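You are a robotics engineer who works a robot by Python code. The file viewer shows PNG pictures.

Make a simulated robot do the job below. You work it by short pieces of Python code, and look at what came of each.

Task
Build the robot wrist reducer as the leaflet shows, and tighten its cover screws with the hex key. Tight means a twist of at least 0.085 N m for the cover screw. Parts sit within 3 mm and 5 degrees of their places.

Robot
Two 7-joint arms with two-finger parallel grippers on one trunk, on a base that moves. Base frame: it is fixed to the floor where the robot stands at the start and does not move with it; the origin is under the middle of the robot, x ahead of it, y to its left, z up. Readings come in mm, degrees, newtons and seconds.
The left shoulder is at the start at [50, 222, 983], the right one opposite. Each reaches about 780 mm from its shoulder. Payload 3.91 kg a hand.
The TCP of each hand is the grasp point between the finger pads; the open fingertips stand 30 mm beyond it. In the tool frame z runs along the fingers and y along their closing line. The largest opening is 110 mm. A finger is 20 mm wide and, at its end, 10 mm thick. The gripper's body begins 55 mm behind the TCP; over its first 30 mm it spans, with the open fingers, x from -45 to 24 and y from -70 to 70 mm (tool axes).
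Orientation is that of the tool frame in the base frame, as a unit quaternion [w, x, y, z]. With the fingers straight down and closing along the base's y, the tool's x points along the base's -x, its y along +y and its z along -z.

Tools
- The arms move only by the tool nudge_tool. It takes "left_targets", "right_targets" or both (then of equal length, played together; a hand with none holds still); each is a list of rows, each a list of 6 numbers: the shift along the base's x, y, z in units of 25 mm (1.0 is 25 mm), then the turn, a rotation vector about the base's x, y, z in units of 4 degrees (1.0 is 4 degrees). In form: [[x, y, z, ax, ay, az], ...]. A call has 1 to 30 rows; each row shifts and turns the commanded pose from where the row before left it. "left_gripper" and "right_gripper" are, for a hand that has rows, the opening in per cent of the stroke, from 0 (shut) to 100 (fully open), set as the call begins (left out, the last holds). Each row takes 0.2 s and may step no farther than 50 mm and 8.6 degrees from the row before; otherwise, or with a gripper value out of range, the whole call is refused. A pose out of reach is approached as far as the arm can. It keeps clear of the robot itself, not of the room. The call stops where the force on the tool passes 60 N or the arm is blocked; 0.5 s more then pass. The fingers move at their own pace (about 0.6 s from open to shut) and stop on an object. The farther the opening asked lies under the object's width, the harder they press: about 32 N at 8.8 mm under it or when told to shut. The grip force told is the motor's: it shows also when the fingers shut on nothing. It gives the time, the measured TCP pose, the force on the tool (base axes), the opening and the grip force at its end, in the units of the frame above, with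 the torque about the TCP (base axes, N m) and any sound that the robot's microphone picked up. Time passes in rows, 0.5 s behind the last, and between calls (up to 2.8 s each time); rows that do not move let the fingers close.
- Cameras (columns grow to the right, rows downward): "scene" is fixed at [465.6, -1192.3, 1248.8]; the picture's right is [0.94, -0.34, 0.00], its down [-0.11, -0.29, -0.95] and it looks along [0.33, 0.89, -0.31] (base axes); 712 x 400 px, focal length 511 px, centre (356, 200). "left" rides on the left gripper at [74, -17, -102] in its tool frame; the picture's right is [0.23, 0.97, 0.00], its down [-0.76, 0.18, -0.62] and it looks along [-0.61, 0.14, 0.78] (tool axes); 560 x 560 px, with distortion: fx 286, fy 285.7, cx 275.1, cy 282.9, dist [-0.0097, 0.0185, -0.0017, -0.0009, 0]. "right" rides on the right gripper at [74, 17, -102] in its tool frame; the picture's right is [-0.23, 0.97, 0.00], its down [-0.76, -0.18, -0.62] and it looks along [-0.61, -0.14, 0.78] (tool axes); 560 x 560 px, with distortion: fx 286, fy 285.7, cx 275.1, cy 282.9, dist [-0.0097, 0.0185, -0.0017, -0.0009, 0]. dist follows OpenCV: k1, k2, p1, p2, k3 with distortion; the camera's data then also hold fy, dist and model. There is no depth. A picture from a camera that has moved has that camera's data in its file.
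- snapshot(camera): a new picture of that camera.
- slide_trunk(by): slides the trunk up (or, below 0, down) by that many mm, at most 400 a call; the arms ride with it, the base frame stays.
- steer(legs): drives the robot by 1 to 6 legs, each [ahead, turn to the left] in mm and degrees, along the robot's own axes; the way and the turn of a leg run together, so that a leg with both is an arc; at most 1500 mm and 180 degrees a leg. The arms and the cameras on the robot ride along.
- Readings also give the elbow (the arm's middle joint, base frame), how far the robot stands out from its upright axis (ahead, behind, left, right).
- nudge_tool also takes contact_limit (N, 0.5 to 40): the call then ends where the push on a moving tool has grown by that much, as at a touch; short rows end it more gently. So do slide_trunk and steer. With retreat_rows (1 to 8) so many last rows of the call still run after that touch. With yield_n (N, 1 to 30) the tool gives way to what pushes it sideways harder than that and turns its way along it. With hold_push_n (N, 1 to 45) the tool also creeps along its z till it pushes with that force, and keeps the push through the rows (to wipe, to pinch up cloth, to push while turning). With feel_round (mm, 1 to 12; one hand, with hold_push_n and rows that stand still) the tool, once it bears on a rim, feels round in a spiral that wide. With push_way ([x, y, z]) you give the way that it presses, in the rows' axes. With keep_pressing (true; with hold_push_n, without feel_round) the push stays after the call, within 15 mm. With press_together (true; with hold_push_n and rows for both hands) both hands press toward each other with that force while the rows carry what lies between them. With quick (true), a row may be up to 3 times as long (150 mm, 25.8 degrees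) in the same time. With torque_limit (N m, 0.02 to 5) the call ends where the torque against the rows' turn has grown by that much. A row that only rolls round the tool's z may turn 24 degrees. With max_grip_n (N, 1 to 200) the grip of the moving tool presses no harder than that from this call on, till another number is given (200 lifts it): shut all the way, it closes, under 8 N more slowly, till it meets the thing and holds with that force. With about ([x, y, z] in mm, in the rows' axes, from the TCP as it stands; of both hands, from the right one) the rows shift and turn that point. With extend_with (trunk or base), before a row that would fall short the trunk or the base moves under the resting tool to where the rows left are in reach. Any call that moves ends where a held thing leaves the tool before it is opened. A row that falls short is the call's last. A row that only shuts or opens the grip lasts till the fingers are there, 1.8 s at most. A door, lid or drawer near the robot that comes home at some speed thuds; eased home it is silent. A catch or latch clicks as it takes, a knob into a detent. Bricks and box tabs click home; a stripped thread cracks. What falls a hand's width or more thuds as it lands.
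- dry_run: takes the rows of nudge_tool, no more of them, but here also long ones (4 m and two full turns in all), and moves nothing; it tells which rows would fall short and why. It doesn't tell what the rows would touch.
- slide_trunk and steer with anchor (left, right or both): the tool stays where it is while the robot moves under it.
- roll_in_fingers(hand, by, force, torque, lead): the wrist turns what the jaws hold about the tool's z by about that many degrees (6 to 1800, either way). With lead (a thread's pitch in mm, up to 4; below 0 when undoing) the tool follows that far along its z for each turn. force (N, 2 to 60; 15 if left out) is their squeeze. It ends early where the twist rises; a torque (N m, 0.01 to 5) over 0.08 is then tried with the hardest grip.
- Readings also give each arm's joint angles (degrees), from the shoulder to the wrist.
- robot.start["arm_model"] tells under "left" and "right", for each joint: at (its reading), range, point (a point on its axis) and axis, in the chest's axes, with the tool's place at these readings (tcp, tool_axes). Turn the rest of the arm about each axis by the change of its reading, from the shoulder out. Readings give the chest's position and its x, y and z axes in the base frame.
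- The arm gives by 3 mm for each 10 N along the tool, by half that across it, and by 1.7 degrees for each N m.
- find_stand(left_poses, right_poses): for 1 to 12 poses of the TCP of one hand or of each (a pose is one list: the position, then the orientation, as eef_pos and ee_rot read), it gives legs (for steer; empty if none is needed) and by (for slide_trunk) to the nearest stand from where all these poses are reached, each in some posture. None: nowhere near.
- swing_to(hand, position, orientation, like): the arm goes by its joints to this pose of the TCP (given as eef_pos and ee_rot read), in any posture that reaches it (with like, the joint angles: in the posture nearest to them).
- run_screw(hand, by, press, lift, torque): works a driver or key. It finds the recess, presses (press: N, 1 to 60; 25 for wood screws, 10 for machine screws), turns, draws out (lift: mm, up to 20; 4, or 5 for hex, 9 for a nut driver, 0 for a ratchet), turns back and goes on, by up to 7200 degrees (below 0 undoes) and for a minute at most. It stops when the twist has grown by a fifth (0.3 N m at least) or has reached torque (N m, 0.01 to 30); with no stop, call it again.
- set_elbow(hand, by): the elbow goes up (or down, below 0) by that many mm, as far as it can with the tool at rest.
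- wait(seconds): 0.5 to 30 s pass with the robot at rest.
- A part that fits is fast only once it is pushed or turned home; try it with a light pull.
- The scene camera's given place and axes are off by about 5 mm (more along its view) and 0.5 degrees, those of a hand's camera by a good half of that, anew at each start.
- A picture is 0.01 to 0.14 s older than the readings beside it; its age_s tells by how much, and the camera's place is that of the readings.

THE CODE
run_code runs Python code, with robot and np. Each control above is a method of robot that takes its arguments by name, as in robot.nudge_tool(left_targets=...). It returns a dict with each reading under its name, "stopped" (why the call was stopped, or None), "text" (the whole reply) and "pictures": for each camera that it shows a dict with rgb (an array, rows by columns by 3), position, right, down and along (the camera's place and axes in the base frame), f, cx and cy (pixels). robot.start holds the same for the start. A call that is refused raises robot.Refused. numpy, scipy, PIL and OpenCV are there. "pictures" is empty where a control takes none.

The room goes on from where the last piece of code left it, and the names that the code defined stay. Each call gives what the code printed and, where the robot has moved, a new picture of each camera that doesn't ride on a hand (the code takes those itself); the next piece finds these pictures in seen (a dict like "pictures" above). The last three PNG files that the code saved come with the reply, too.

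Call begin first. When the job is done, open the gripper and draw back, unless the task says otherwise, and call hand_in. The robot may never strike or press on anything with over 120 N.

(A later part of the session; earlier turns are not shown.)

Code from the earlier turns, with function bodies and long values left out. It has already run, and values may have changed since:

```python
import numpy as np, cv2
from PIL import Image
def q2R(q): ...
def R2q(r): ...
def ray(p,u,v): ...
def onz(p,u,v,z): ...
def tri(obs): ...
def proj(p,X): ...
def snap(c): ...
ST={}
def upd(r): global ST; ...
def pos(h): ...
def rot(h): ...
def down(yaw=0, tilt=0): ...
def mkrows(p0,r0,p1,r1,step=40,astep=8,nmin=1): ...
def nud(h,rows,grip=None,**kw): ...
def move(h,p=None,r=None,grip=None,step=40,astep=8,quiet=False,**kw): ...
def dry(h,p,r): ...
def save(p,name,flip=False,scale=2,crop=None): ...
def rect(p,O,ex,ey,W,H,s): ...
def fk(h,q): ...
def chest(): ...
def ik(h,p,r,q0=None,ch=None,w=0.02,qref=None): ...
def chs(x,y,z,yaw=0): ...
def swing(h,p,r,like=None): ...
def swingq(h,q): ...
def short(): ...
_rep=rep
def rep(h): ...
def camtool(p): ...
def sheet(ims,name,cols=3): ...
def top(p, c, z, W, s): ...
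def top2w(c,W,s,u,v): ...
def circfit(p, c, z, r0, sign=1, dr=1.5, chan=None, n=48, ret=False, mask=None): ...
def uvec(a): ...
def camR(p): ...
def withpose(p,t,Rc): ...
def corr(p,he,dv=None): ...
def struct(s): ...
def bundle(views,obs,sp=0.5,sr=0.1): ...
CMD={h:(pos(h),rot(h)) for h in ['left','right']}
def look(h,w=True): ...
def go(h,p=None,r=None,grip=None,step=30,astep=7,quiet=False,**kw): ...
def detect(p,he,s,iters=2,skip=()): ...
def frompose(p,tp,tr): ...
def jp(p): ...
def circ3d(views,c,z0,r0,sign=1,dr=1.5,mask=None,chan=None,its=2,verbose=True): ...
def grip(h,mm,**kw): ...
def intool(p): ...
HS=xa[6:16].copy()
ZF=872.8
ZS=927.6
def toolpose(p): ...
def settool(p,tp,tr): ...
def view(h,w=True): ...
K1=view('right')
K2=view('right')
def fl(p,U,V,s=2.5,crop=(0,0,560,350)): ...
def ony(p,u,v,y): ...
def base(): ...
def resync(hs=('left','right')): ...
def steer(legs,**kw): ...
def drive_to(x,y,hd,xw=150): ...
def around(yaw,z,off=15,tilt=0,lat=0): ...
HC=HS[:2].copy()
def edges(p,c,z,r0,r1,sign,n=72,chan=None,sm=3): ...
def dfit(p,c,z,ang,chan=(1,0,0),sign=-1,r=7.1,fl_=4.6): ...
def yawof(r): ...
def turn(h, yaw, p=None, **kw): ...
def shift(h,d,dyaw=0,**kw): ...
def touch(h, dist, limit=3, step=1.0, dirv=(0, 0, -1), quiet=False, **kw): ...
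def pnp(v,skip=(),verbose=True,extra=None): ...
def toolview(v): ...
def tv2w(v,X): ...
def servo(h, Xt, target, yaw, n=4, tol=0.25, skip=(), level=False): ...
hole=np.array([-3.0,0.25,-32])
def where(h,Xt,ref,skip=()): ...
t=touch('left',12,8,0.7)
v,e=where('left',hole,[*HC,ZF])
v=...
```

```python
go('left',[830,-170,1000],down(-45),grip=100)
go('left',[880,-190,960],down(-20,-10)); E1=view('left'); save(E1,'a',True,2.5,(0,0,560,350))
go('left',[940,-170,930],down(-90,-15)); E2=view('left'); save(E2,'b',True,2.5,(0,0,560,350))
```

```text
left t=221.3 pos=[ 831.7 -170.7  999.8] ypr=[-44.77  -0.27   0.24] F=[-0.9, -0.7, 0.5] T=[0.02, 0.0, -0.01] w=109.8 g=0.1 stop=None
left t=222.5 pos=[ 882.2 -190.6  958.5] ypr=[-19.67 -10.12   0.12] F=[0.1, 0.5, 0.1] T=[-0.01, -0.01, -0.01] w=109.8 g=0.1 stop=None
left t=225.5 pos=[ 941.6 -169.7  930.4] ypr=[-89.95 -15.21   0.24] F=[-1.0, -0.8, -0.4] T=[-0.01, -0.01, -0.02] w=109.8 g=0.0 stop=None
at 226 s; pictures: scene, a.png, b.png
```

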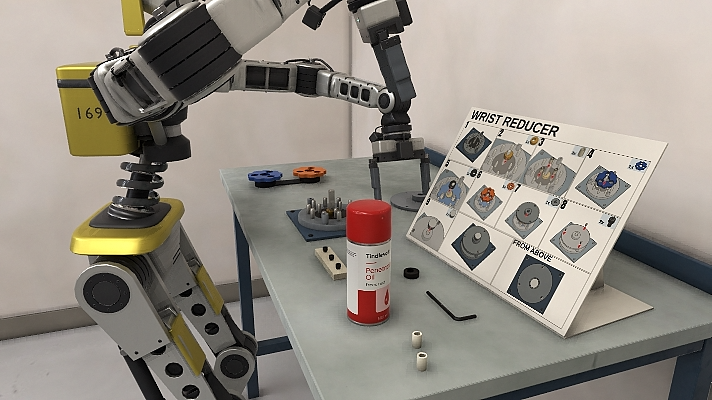

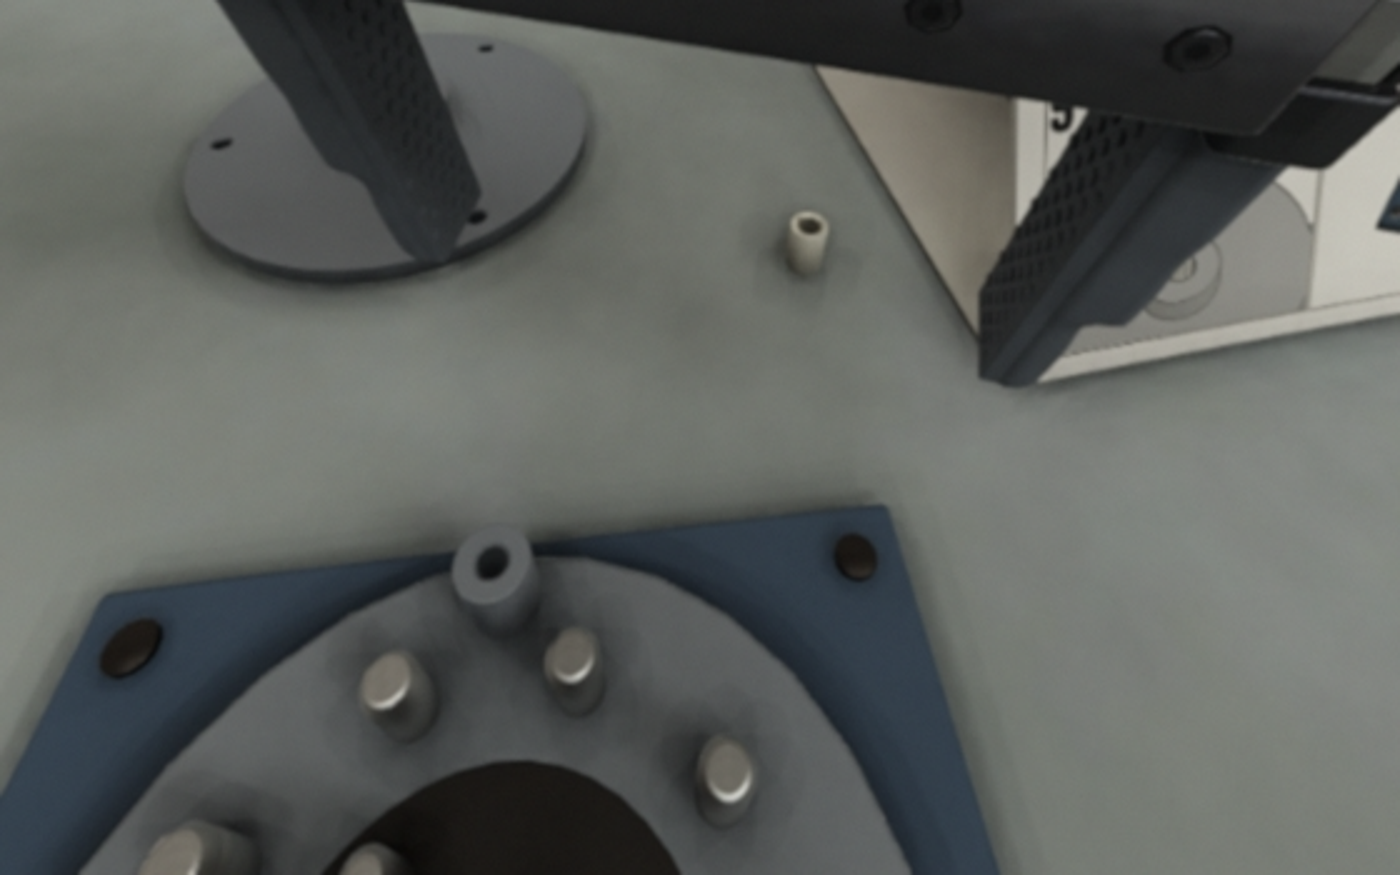

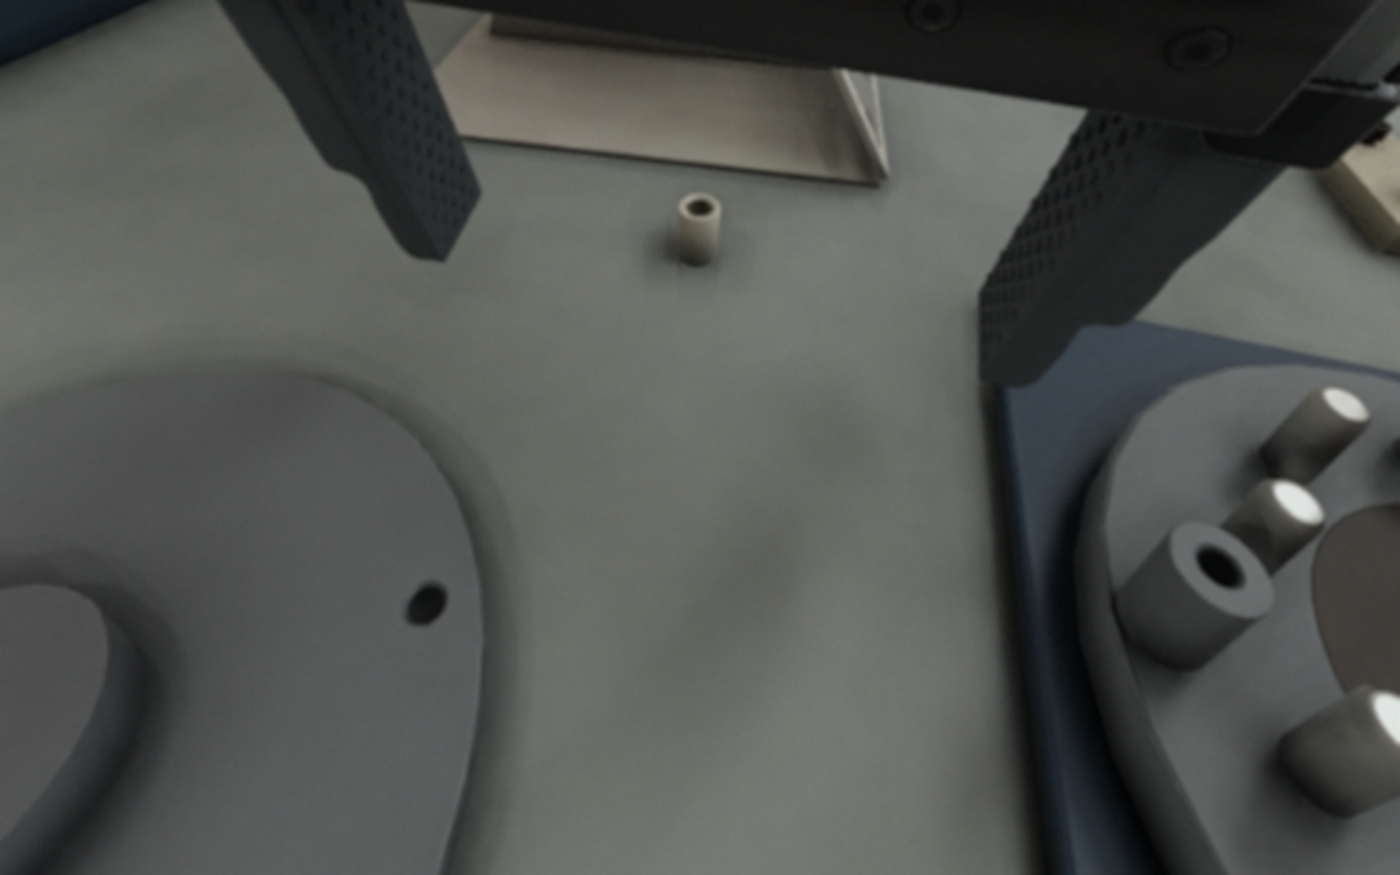

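```python
X,e=tri([fl(E1,809,223),fl(E2,700,206),fl(K2,1185,684)]); print(X,e)
X,r=circ3d([E1,E2,K1,K2],X,X[2],3.6,-1,dr=1.2)
print([circfit(p,X,X[2],6,1,dr=1.2) for p in [E1,E2,K2]])
SL3=X
def plane(p,a,b):
    o,d1=ray(*fl(p,*a)); o,d2=ray(*fl(p,*b)); n=np.cross(d1,d2); return n/np.linalg.norm(n),o
n1,o1=plane(E1,(1016,97),(1015,220)); n2,o2=plane(K1,(1185,632),(835,17))
for z in [850,950,1050,1110]: print(np.linalg.solve(np.array([n1,n2,[0,0,1]]),[n1@o1,n2@o2,z]))
```

```text
[ 956.15 -237.59  870.74] [0.74, 0.47, 0.27]
[ 956.39 -238.07  869.84] r 3.97 n 4 err 0.46
[(array([ 956.75, -238.28]), np.float64(6.711172419587842), 0.10121422066932517), (array([ 956.08, -237.72]), np.float64(6.547027593085404), 0.12973739989028), (array([ 956.03, -238.33]), np.float64(6.387091123775099), 0.05041888897903579)]
[ 897.99 -293.24  850.  ]
[ 954.39 -285.87  950.  ]
[1010.79 -278.5  1050.  ]
[1044.64 -274.08 1110.  ]
at 226 s; pictures: none, as the robot has not moved
```

```python
SL3=np.array([956.3,-238.1,870.2]); rs=down(-90,-20)
def tcp_for(point,r,zt=22): return np.array(point,float)-r.apply([0,0,zt])
go('left',tcp_for(SL3+[0,10,30],rs),rs,grip=28)
go('left',tcp_for(SL3+[0,0,14],rs),rs,step=10)
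v=view('left'); f=circfit(v,SL3,870.2,3.9,-1,dr=1.5); print(f, v['TP']+v['TR'].apply([0,0,22]))
save(v,'a',True,4,(150,120,410,330))
```

```text
left t=227.0 pos=[ 959.3 -222.1  919.5] ypr=[-89.83 -20.04  -0.03] F=[0.8, 0.1, 0.0] T=[-0.04, 0.0, 0.01] w=86.1 g=0.1 stop=None
left t=228.1 pos=[ 959.3 -229.9  905.4] ypr=[-90.03 -20.04   0.17] F=[0.4, 0.0, -0.1] T=[0.03, 0.01, 0.0] w=49.9 g=0.1 stop=None
(array([ 956.86, -237.13]), np.float64(4.221901896700589), 0.12174797245475366) [ 959.13 -238.35  884.93]
at 229 s; pictures: scene, a.png
```

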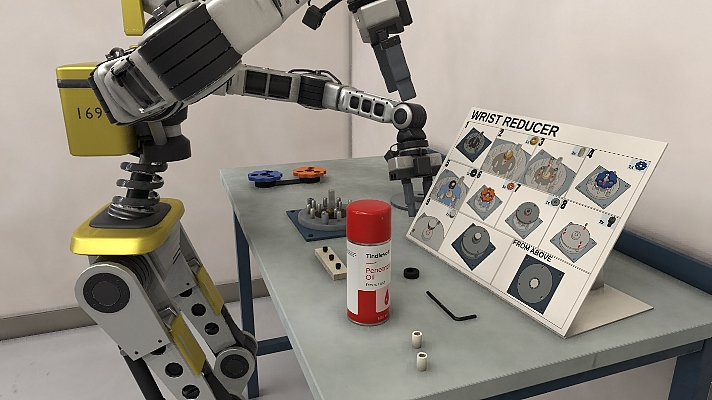

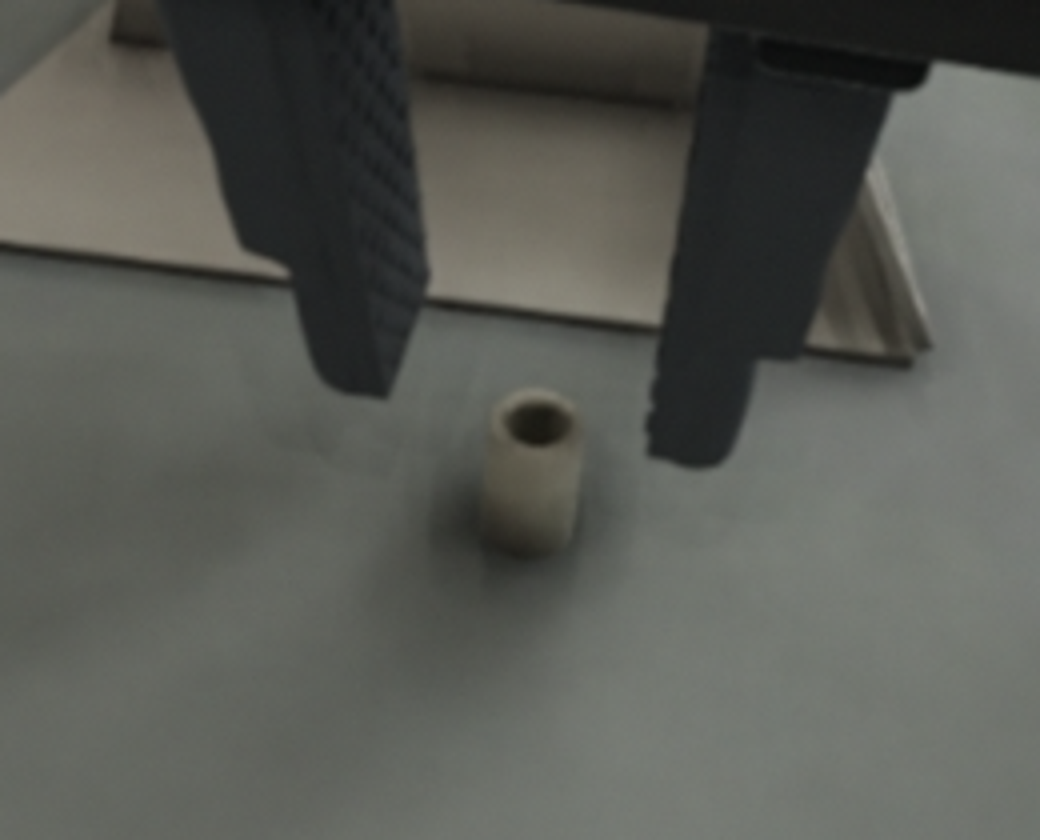

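```python
shift('left',[-2.4,0.7,-18.5],step=5,quiet=True); grip('left',20)
for i in range(3):
    v=view('left'); f=circfit(v,SL3,870.2,3.9,-1,dr=1.5); g=v['TP']+v['TR'].apply([0,0,22]); e=np.r_[f[0],866]-g; print(f,g,e,v['w'])
    if abs(e[0])<0.5 and np.linalg.norm(e)<1.2: break
    shift('left',e*0.9,quiet=True)
nud('left',[[0]*6]*8,grip=0,max_grip_n=15); rep('left')
v=view('left'); f=circfit(v,SL3,870.2,3.9,-1,dr=1.5); print(f)
def w2tv(v,X): return (down(0)*v['TR'].inv()).apply(np.array(X)-v['TP'])
sl_top=w2tv(v,[*f[0],870.2]); sl_bot=w2tv(v,[*f[0],850.3]); print(sl_top,sl_bot); VG=v
shift('left',[0,5,30],step=8)
v=view('left')
sheet([cv2.resize(p['rgb'][170:300,210:340][::-1,::-1],None,fx=5,fy=5,interpolation=cv2.INTER_CUBIC) for p in (VG,v)],'a',2)
```

```text
(array([ 956.23, -237.02]), np.float64(4.356382153444703), 0.15874085428031792) [ 955.59 -236.96  866.9 ] [ 0.64 -0.06 -0.9 ] 19.5
(array([ 955.92, -238.24]), np.float64(4.415773486432107), 0.1334043599831949) [ 955.91 -237.9   866.28] [ 0.01 -0.34 -0.28] 19.5
left t=235.0 pos=[ 956.1 -230.4  885.5] ypr=[-90.03 -20.04   0.17] F=[1.0, -0.1, -0.6] T=[0.02, -0.01, 0.02] w=12.2 g=12.1 stop=None
(array([ 955.8 , -237.83]), np.float64(3.892533431754351), 0.22644340713661437)
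[  1.28  -0.1  -18.29] [ -5.57  -0.17 -36.98]
left t=236.7 pos=[ 957.1 -224.4  916.1] ypr=[-90.13 -20.11   0.27] F=[0.0, -0.2, -0.1] T=[-0.02, -0.01, -0.01] w=12.1 g=15.3 stop=None
at 237 s; pictures: scene, a.png
```

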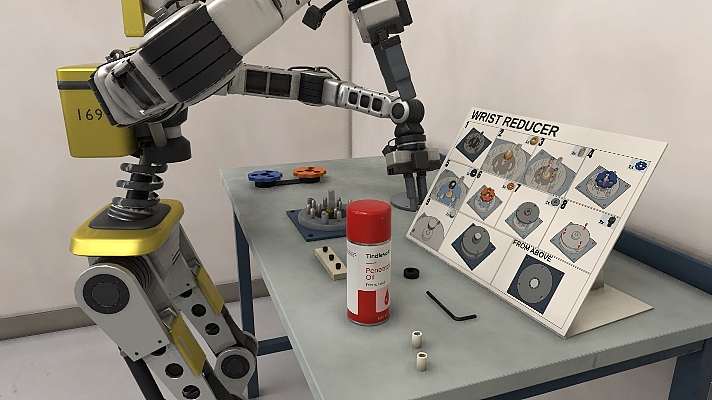

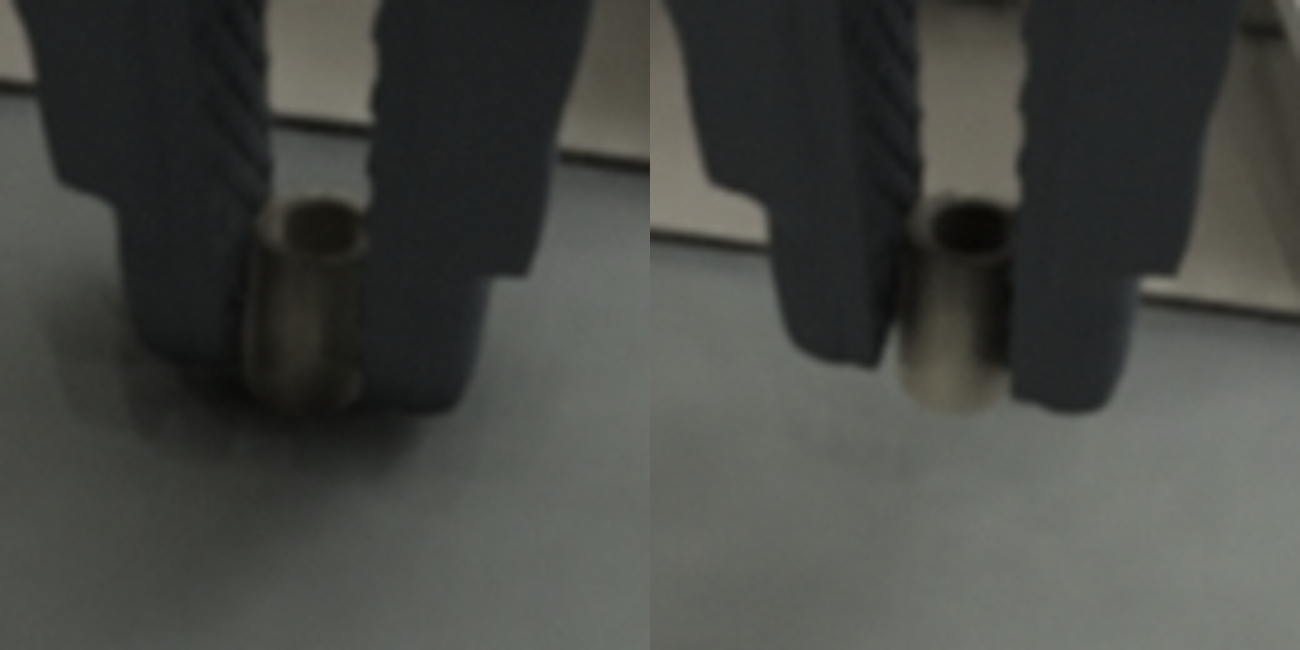

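```python
def tcp_at(Xt,target,r): return np.array(target,float)-(r*down(0).inv()).apply(Xt)
PINS=struct(HS)[13:16]; print(PINS)
pin=PINS[2]; r2=down(-30,-20)
go('left',[930,-170,1000],rs)
go('left',tcp_at(sl_bot,pin+[0,0,60],r2),r2)
go('left',tcp_at(sl_bot,pin+[0,0,8],r2),r2,step=10)
v=servo('left',sl_bot,pin+[0,0,2.5],-30,n=3,tol=0.4)
save(v,'a',True,4,(120,60,440,330))
```

```text
[[ 781.48 -175.5   893.77]
 [ 806.45 -131.81  893.77]
 [ 756.12 -132.03  893.77]]
left t=238.5 pos=[ 932.1 -169.2 1001.9] ypr=[-90.05 -20.12   0.25] F=[0.8, -0.4, 0.2] T=[-0.04, -0.01, 0.0] w=12.1 g=16.1 stop=None
left t=240.8 pos=[ 751.1 -130.2  993.2] ypr=[-29.82 -20.23   0.14] F=[-0.2, 0.1, 0.0] T=[0.01, 0.01, 0.03] w=12.1 g=16.3 stop=None
left t=242.3 pos=[ 753.1 -129.2  937.9] ypr=[-29.82 -20.23   0.14] F=[-0.9, -0.2, 0.0] T=[-0.05, 0.03, -0.04] w=12.1 g=15.2 stop=None
  err [-2.88  1.57 -7.36] -0.12 tilt [17.24 -9.64]
  err [-0.4   0.46 -0.39] -0.14 tilt [17.24 -9.66]
  err [ 0.32 -0.81  0.5 ] -0.12 tilt [17.26 -9.65]
  err [ 0.29 -0.8   0.47] -0.12 tilt [17.26 -9.67]
at 246 s; pictures: scene, a.png
```

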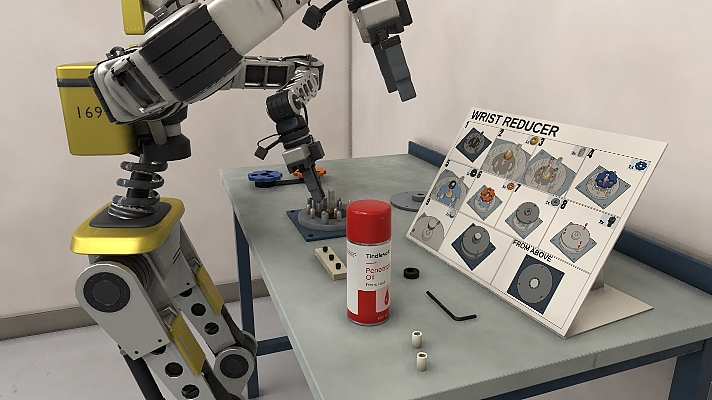

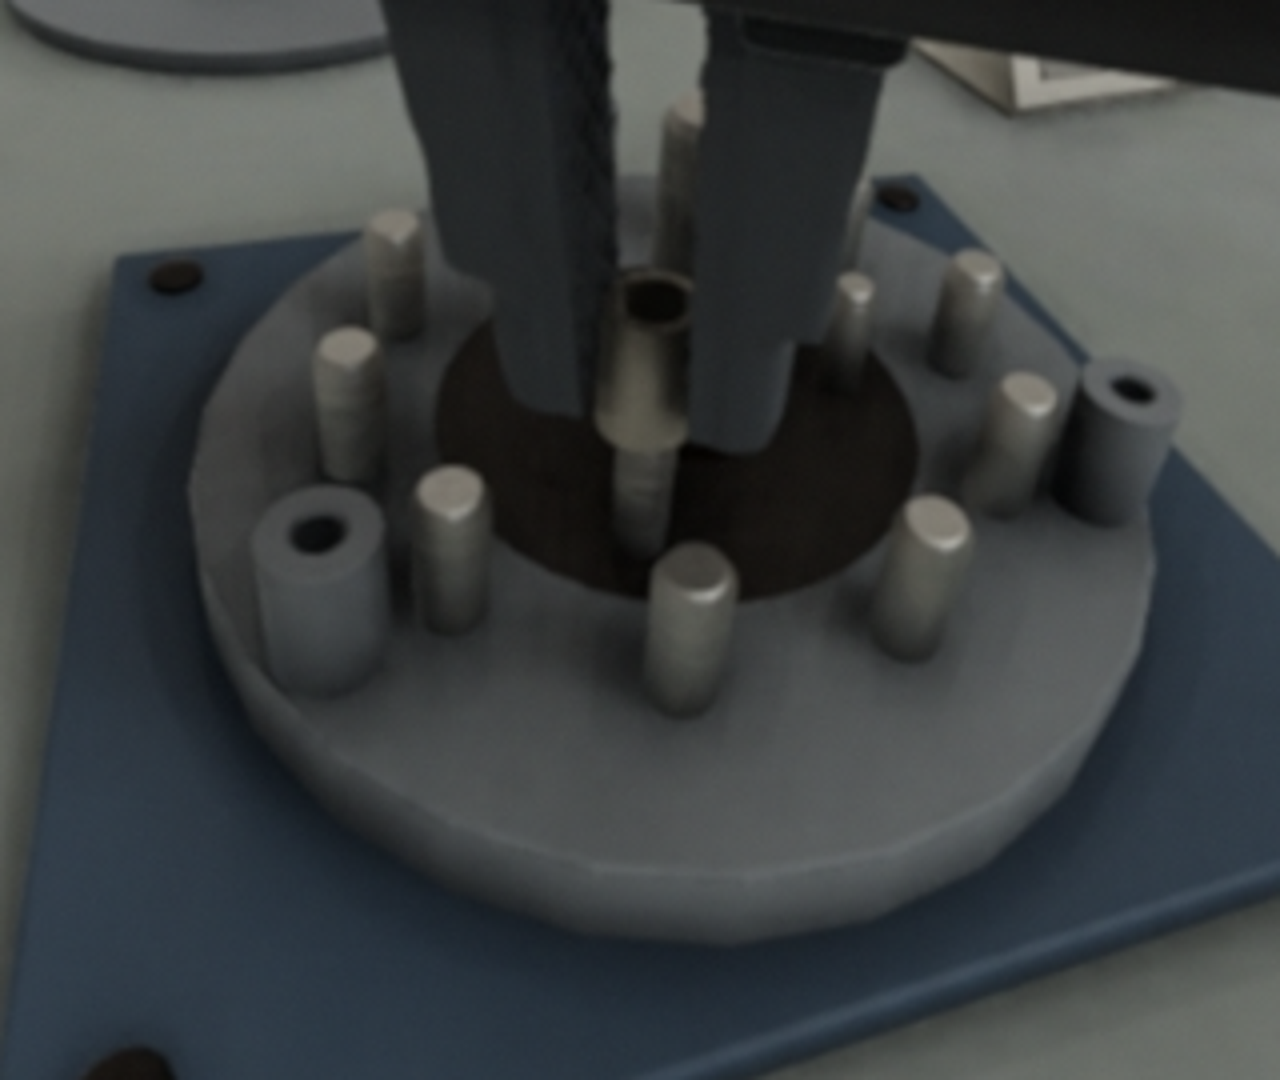

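```python
def insert(h,Xt,ref,depth=3,dz=1.0,fmax=4,skip=(),nmax=14,tol=0.55):
    v,e=where(h,Xt,ref,skip)
    for i in range(nmax):
        if e[2]<-depth: return True
        lat=np.linalg.norm(e[:2])
        d=dz if (lat<tol or e[2]>2.2 or e[2]<-1) else 0
        shift(h,[-e[0]*.7,-e[1]*.7,-d],quiet=True); v,e=where(h,Xt,ref,skip)
        if ST[h+'_force'][2]>fmax: return False
    return False
print(insert('left',sl_bot,pin))
v=view('left'); save(v,'a',True,4,(120,60,440,330))
```

```text
at [-0.32  0.82  2.06] yaw -29.88 cmd [ 746.84 -126.96  931.17] F [-1.2, 0.3, -0.7] T [0.0, -0.01, 0.01] ch [ 414.3  -95.1 1175.1]
  at [-0.72 -0.53  2.08] yaw -29.89 cmd [ 747.06 -127.53  931.17] F [0.2, -0.7, -0.1] T [0.01, -0.01, -0.01] ch [ 414.3  -95.1 1175.1]
  at [-0.69 -0.66  2.03] yaw -29.89 cmd [ 747.56 -127.15  931.17] F [-0.2, -0.4, -0.1] T [-0.02, 0.01, -0.01] ch [ 414.3  -95.1 1175.1]
  at [-0.44  0.22  1.92] yaw -29.89 cmd [ 748.04 -126.69  931.17] F [1.1, 1.0, 0.0] T [0.03, 0.0, 0.04] ch [ 414.3  -95.1 1175.1]
  at [0.53 0.03 0.71] yaw -29.86 cmd [ 748.35 -126.84  930.17] F [-0.1, 0.2, 1.0] T [0.0, -0.01, 0.02] ch [ 414.3  -95.1 1175.1]
  at [-0.79  0.44  0.65] yaw -29.87 cmd [ 747.98 -126.86  929.17] F [-0.7, -0.3, -0.8] T [0.02, 0.03, 0.01] ch [ 414.3  -95.1 1175.1]
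  at [-0.06 -0.79 -0.5 ] yaw -29.84 cmd [ 748.54 -127.17  929.17] F [-0.3, 0.1, 0.5] T [-0.01, -0.01, -0.02] ch [ 414.3  -95.1 1175.1]
  at [ 0.85 -1.18 -0.7 ] yaw -29.87 cmd [ 748.58 -126.62  929.17] F [-0.8, 0.7, 0.2] T [0.01, 0.01, 0.01] ch [ 414.3  -95.1 1175.1]
  at [0.42 0.74 0.1 ] yaw -29.83 cmd [ 747.98 -125.79  929.17] F [-1.0, -0.5, 0.6] T [-0.02, -0.01, 0.01] ch [ 414.3  -95.1 1175.1]
  at [0.43 0.75 0.  ] yaw -29.82 cmd [ 747.69 -126.31  929.17] F [-0.6, -0.1, -0.5] T [0.02, 0.0, 0.0] ch [ 414.3  -95.1 1175.1]
  at [ 0.23 -0.25 -0.1 ] yaw -29.85 cmd [ 747.39 -126.83  929.17] F [0.3, -0.4, 0.5] T [0.0, 0.0, -0.02] ch [ 414.3  -95.1 1175.1]
  at [-0.56 -0.98 -1.8 ] yaw -29.87 cmd [ 747.22 -126.66  928.17] F [0.5, -0.9, 1.0] T [-0.01, -0.01, 0.01] ch [ 414.3  -95.2 1175.1]
  at [-0.51  0.47 -1.6 ] yaw -29.87 cmd [ 747.62 -125.97  927.17] F [0.3, -0.2, -0.9] T [-0.02, 0.0, -0.02] ch [ 414.3  -95.1 1175.1]
  at [-0.48  0.52 -2.43] yaw -29.88 cmd [ 747.97 -126.31  926.17] F [0.1, -0.3, -0.1] T [0.0, 0.01, 0.0] ch [ 414.3  -95.1 1175.1]
  at [ 0.38 -0.27 -4.23] yaw -29.98 cmd [ 748.31 -126.67  925.17] F [-0.6, 0.2, 0.7] T [0.03, 0.05, -0.02] ch [ 414.2  -95.  1175.1]
False
at 253 s; pictures: scene, a.png
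```

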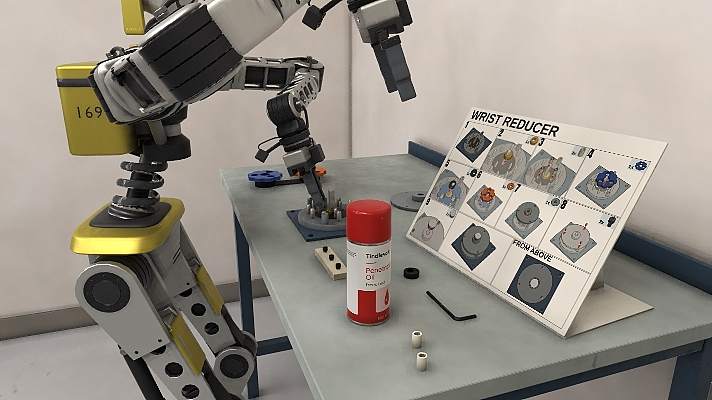

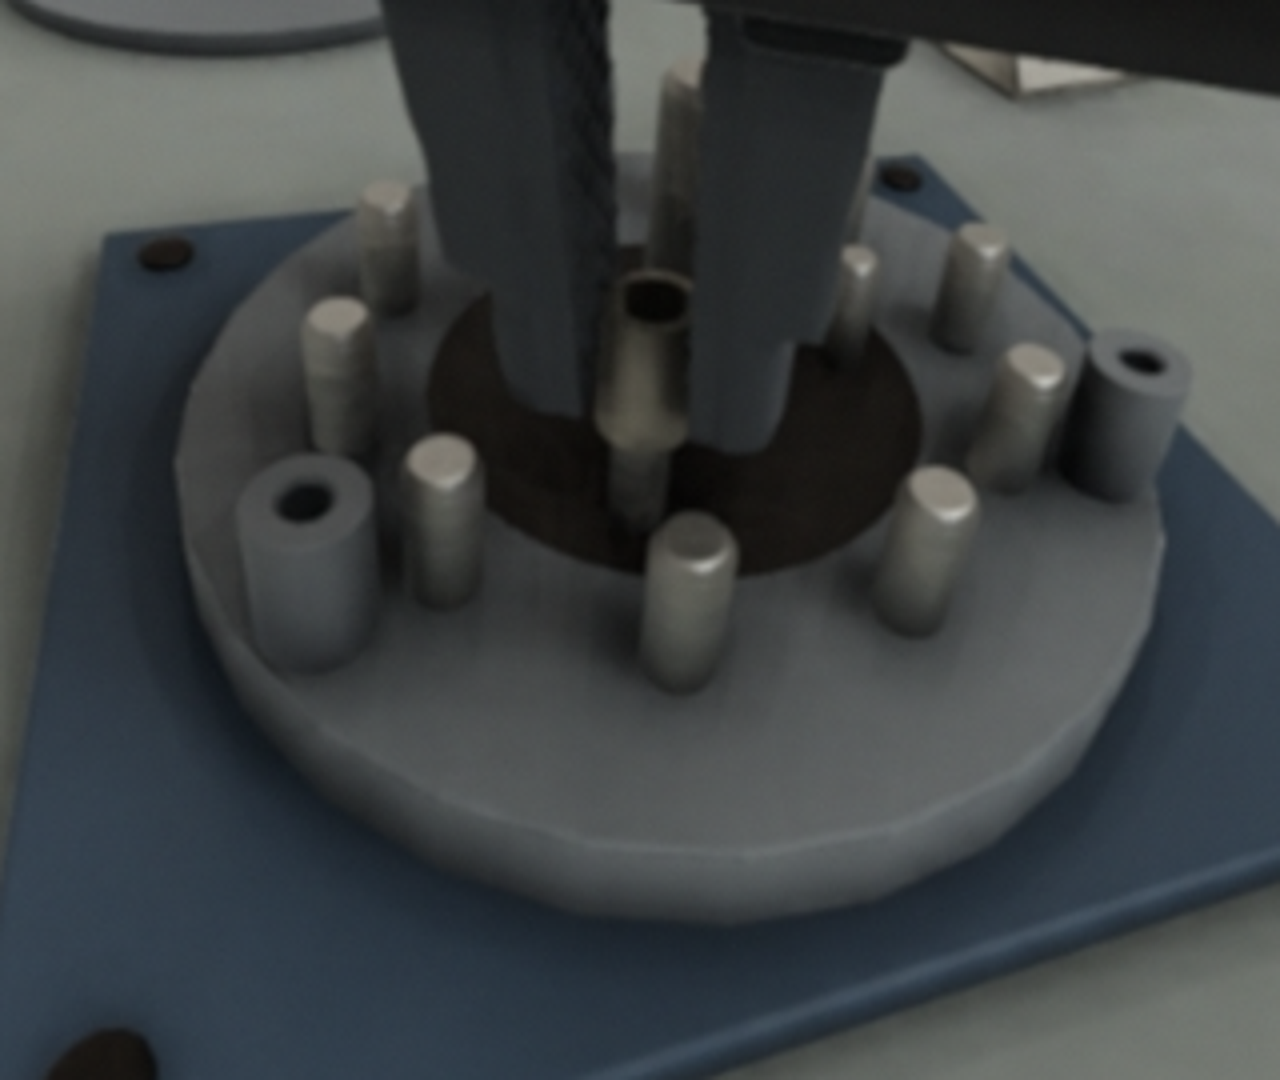

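```python
t=touch('left',22,5,0.8); v,e=where('left',sl_bot,[*pin[:2],ZF])
if t and abs(e[2])<2:
    grip('left',18); upd(robot.wait(seconds=0.5)); _rep('left')
    touch('left',70,6,4,dirv=(-0.15,0.09,1))
    v=pnp(view('left'))
save(v,'a',True,3,(80,20,480,330))
```

```text
left t=259.0 pos=[ 750.7 -126.9  906.8] ypr=[-29.69 -20.19   0.23] F=[0.2, 0.6, 0.8] T=[-0.04, 0.03, -0.02] w=12.1 g=15.1 stop=stopped in row 26 (left hand): the force on the tool changed by as much as was asked; the commanded pose now lies on the row's line, as far along as the tool got
  at [ 0.56 -0.09 -0.78] yaw -29.77 cmd [ 748.31 -126.67  906.8 ] F [0.2, 0.6, 0.8] T [-0.04, 0.03, -0.02] ch [ 414.3  -95.1 1175. ]
left t=260.4 pos=[ 751.2 -128.3  908.4] ypr=[-29.69 -20.19   0.23] F=[-0.4, 0.0, 0.2] T=[0.01, 0.0, -0.01] w=18.0 g=0.0 stop=None
left t=264.4 pos=[ 738.9 -123.3  972.9] ypr=[-29.69 -20.19   0.23] F=[-0.1, 0.6, -0.3] T=[0.03, -0.02, 0.03] w=18.0 g=0.1 stop=None
pnp n 11 d [ 0.06  0.21  1.18  0.01 -0.01 -0.07] rms 0.22
at 265 s; pictures: scene, a.png
```

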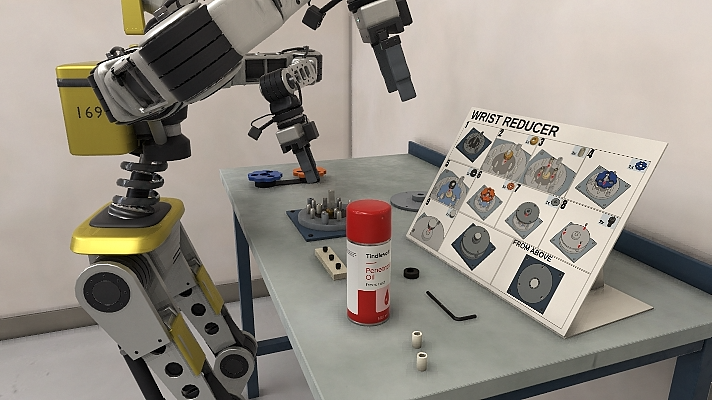

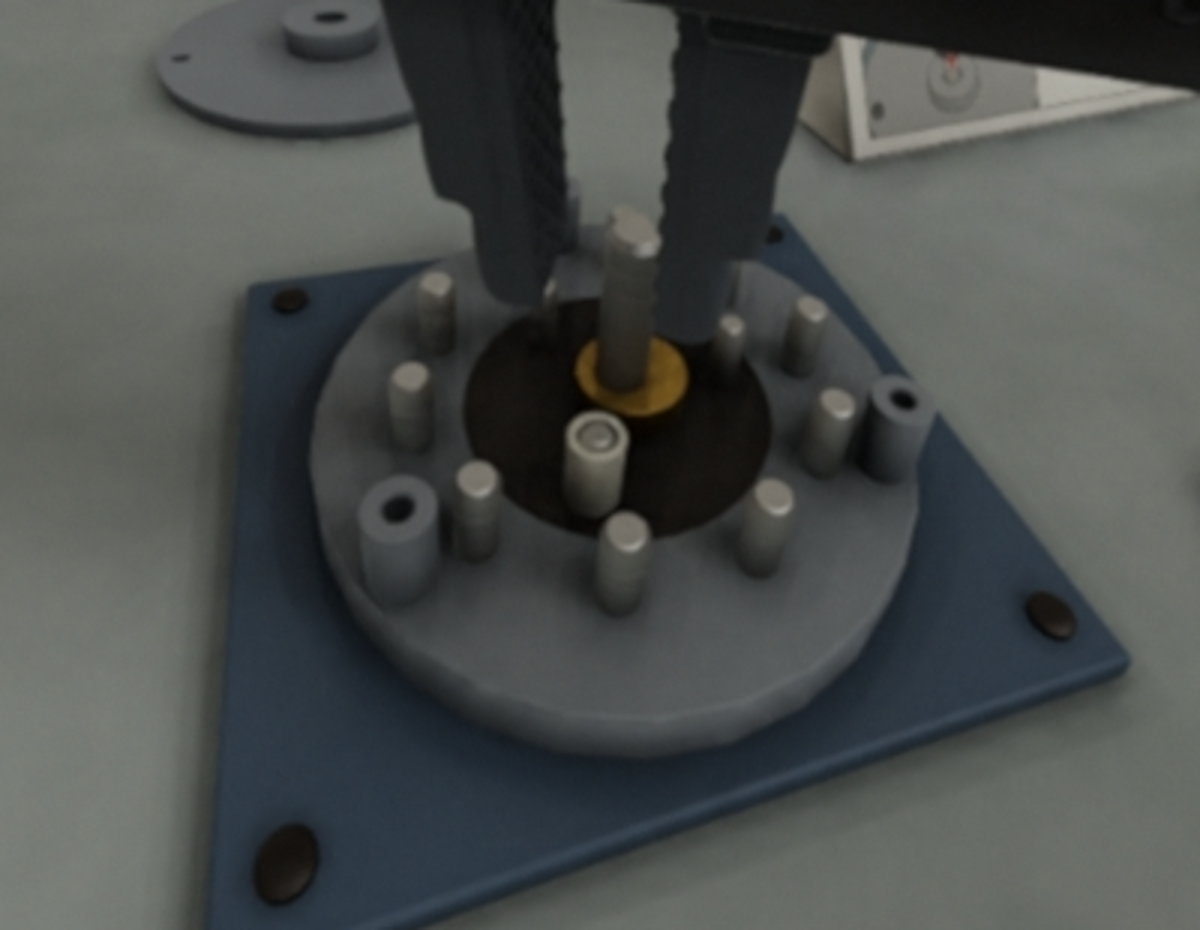

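```python
go('left',[760,-60,1040],down(-20,-10)); go('left',[850,130,1060],down(0,-5),grip=100,max_grip_n=200)
go('right',[740,-560,1160],down(-15,-5)); G1=view('right'); print(ST['right_elbow'],ST['right_joint angles'])
go('right',[780,-690,1130],down(0,0)); G2=view('right'); print(ST['right_elbow'],ST['right_joint angles'])
save(G1,'a',True,2.5,(0,0,560,350)); save(G2,'b',True,2.5,(0,0,560,350))
```

```text
left t=266.2 pos=[ 759.4  -60.5 1042.4] ypr=[-19.89 -10.13   0.03] F=[-0.2, 0.3, 0.2] T=[0.01, 0.02, 0.0] w=18.0 g=0.1 stop=None
left t=268.2 pos=[ 851.9  128.7 1059.9] ypr=[ 0.22 -5.16  0.1 ] F=[-0.9, 0.2, -1.0] T=[0.02, 0.0, -0.02] w=109.9 g=0.0 stop=None
right t=269.9 pos=[ 743.1 -556.8 1158.5] ypr=[-14.6   -4.99  -0.17] F=[-0.5, 0.0, 0.6] T=[0.01, 0.01, 0.0] w=109.2 g=0.2 stop=None
[474.9, -614.1, 1216.1] [105.1, 63.9, -76.8, 93.0, 96.0, -112.0, 30.5]
right t=271.9 pos=[ 782.4 -686.6 1133.2] ypr=[0.23 0.34 0.34] F=[0.4, 0.2, -0.6] T=[-0.02, -0.02, 0.01] w=109.2 g=0.0 stop=None
[531.0, -589.6, 1227.4] [103.3, 53.0, -81.1, 51.4, 84.0, -110.4, -17.2]
at 272 s; pictures: scene, a.png, b.png
```

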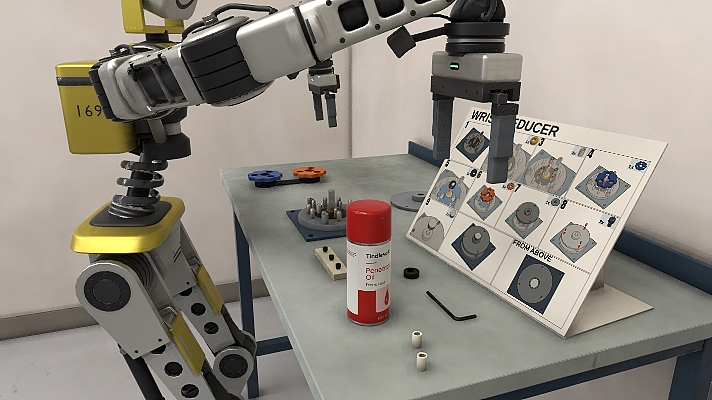

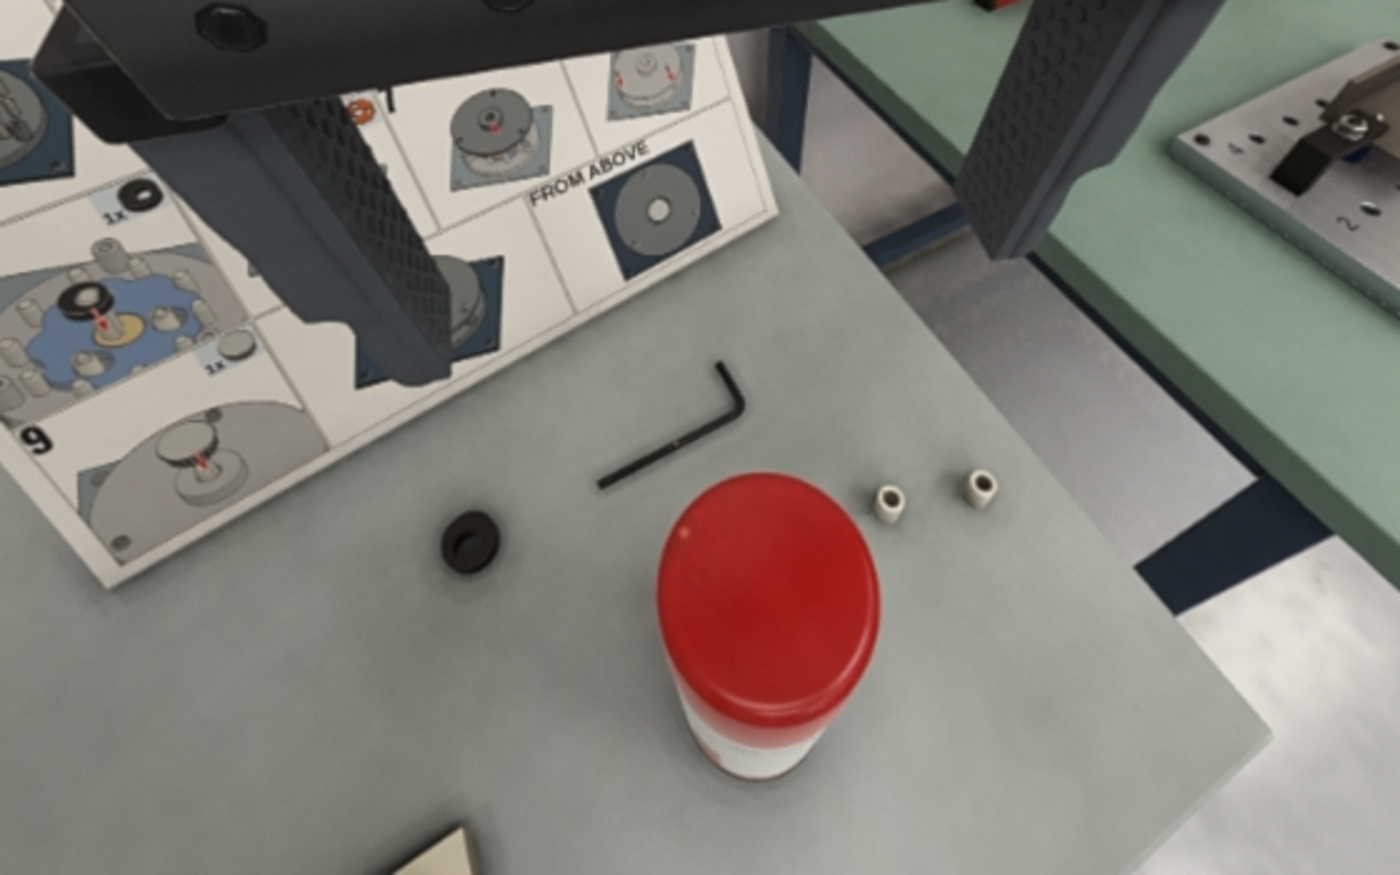

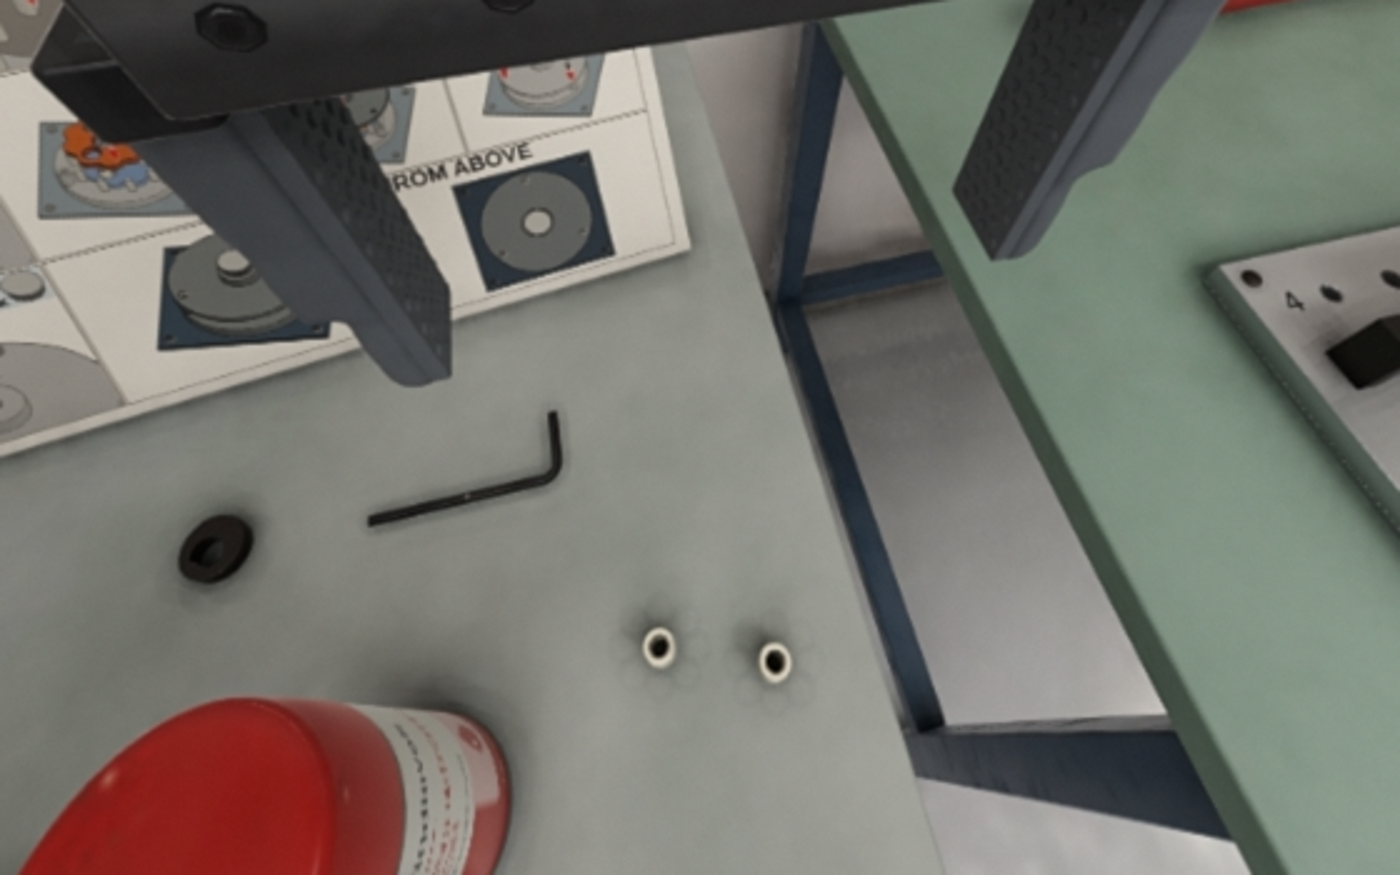

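```python
for n,a,b in [('slA',(890,498),(659,647)),('slB',(984,484),(775,662)),('black',(470,540),(212,549)),('keytip',(600,485),(368,522)),('keyshort',(720,364),(553,413)),('leafR',(778,213),(691,248)),('plate',(1174,136),(1219,265)),('greenfar',(790,25),(820,20))]:
    print(n,tri([fl(G1,*a),fl(G2,*b)]))
print('table corner',onz(*fl(G1,1272,737),850),onz(*fl(G2,945,875),850),onz(*fl(G2,687,45),850))
for z in [1015,1025,1035]:
    print(z,[onz(*fl(G1,*a),z) for a in [(657,590),(880,600),(765,473)]],[onz(*fl(G2,*a),z) for a in [(240,698),(100,775)]])
print('can base',onz(*fl(G1,760,779),850),onz(*fl(G2,509,790),850))
n1,o1=plane(G1,(795,25),(1400,540)); n2,o2=plane(G2,(830,20),(1280,875))
for x in [700,1000]: print(np.linalg.solve(np.array([n1,n2,[1,0,0]]),[n1@o1,n2@o2,x]))
```

```text
slA (array([ 744.15, -653.45,  870.7 ]), [0.49, 0.49])
slB (array([ 727.45, -699.84,  871.09]), [0.12, 0.12])
black (array([ 830.49, -457.18,  861.49]), [0.29, 0.29])
keytip (array([ 826.16, -525.54,  857.63]), [0.07, 0.07])
keyshort (array([ 859.71, -617.01,  854.32]), [0.3, 0.3])
leafR (array([ 943.36, -710.32,  855.88]), [0.06, 0.06])
plate (array([  855.  , -1010.86,   866.69]), [0.8, 0.8])
greenfar (array([1197.15, -886.56,  800.72]), [2.12, 2.12])
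table corner [ 594.38 -744.21  850.  ] [ 651.78 -745.92  850.  ] [1133.81 -748.07  850.  ]
1015 [array([ 727.71, -526.06, 1015.  ]), array([ 694.92, -581.98, 1015.  ]), array([ 741.52, -571.3 , 1015.  ])] [array([ 743.69, -557.73, 1015.  ]), array([ 737.02, -529.92, 1015.  ])]
1025 [array([ 725.24, -525.71, 1025.  ]), array([ 693.83, -579.28, 1025.  ]), array([ 738.47, -569.05, 1025.  ])] [array([ 742.08, -562.76, 1025.  ]), array([ 735.72, -536.23, 1025.  ])]
1035 [array([ 722.78, -525.37, 1035.  ]), array([ 692.75, -576.58, 1035.  ]), array([ 735.43, -566.8 , 1035.  ])] [array([ 740.47, -567.8 , 1035.  ]), array([ 734.41, -542.53, 1035.  ])]
can base [ 683.77 -540.8   850.  ] [ 713.15 -585.17  850.  ]
[ 700.   -866.    855.36]
[1000.   -886.12  817.52]
at 272 s; pictures: none, as the robot has not moved
```

```python
SA=np.array([744.2,-653.5,870.2]); SB=np.array([727.5,-699.8,870.2]); CAN=np.array([711,-554.])
def armclear(h):
    c,C=chest(); p,T,pts,ax=fk(h,ST[h+'_joint angles']); P=[C@x+c for x in (pts[1],pts[3],pts[5])]
    best=1e9
    for a,b in zip(P[:-1],P[1:]):
        for s in np.linspace(0,1,20):
            x=a+(b-a)*s; dr=max(0,np.linalg.norm(x[:2]-CAN)-32); dz=max(0,x[2]-1022); best=min(best,np.hypot(dr,dz))
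    return round(best)
go('right',[735,-705,1100],down(60,-5)); 
rB=down(100,-10)
go('right',tcp_for(SB+[0,0,150],rB),rB,grip=30); print(armclear('right'),ST['right_elbow'],ST['right_joint angles'])
go('right',tcp_for(SB+[0,0,70],rB),rB,step=15); print(armclear('right'),ST['right_elbow'])
go('right',tcp_for(SB+[0,0,18],rB),rB,step=10); print(armclear('right'),ST['right_elbow'])
v=view('right'); print(circfit(v,SB,870.2,3.9,-1,dr=1.5),circfit(v,SA,870.2,3.9,-1,dr=1.5),v['TP']+v['TR'].apply([0,0,22]))
save(v,'a',True,2.5,(0,0,560,350))
```

```text
right t=274.6 pos=[ 737.1 -705.1 1101. ] ypr=[60.07 -5.17 -0.21] F=[0.3, -0.1, -0.5] T=[0.02, 0.01, 0.03] w=109.2 g=0.1 stop=None
right t=276.3 pos=[ 730.7 -705.2 1043.6] ypr=[100.19 -10.09  -0.09] F=[-0.2, -0.6, -1.1] T=[0.03, -0.01, -0.02] w=33.2 g=0.1 stop=None
224 [480.5, -611.1, 1184.8] [92.9, 64.2, -82.9, 57.1, 94.6, -104.1, -120.8]
right t=278.0 pos=[ 731.3 -702.2  961.3] ypr=[100.03 -10.1   -0.07] F=[-0.1, -0.4, 0.0] T=[0.01, 0.0, 0.0] w=33.2 g=0.0 stop=None
178 [476.3, -613.4, 1159.3]
right t=279.5 pos=[ 731.  -703.3  910.6] ypr=[ 99.95 -10.16  -0.15] F=[0.0, 0.0, -0.2] T=[-0.02, 0.02, -0.05] w=33.2 g=0.0 stop=None
150 [478.7, -608.9, 1139.3]
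(array([ 728.91, -700.39]), np.float64(4.2215843888763445), 0.052172765297791024) (array([ 745.19, -653.8 ]), np.float64(4.102553570491879), 0.05254943858245609) [ 729.96 -699.16  889.12]
at 280 s; pictures: scene, a.png
```

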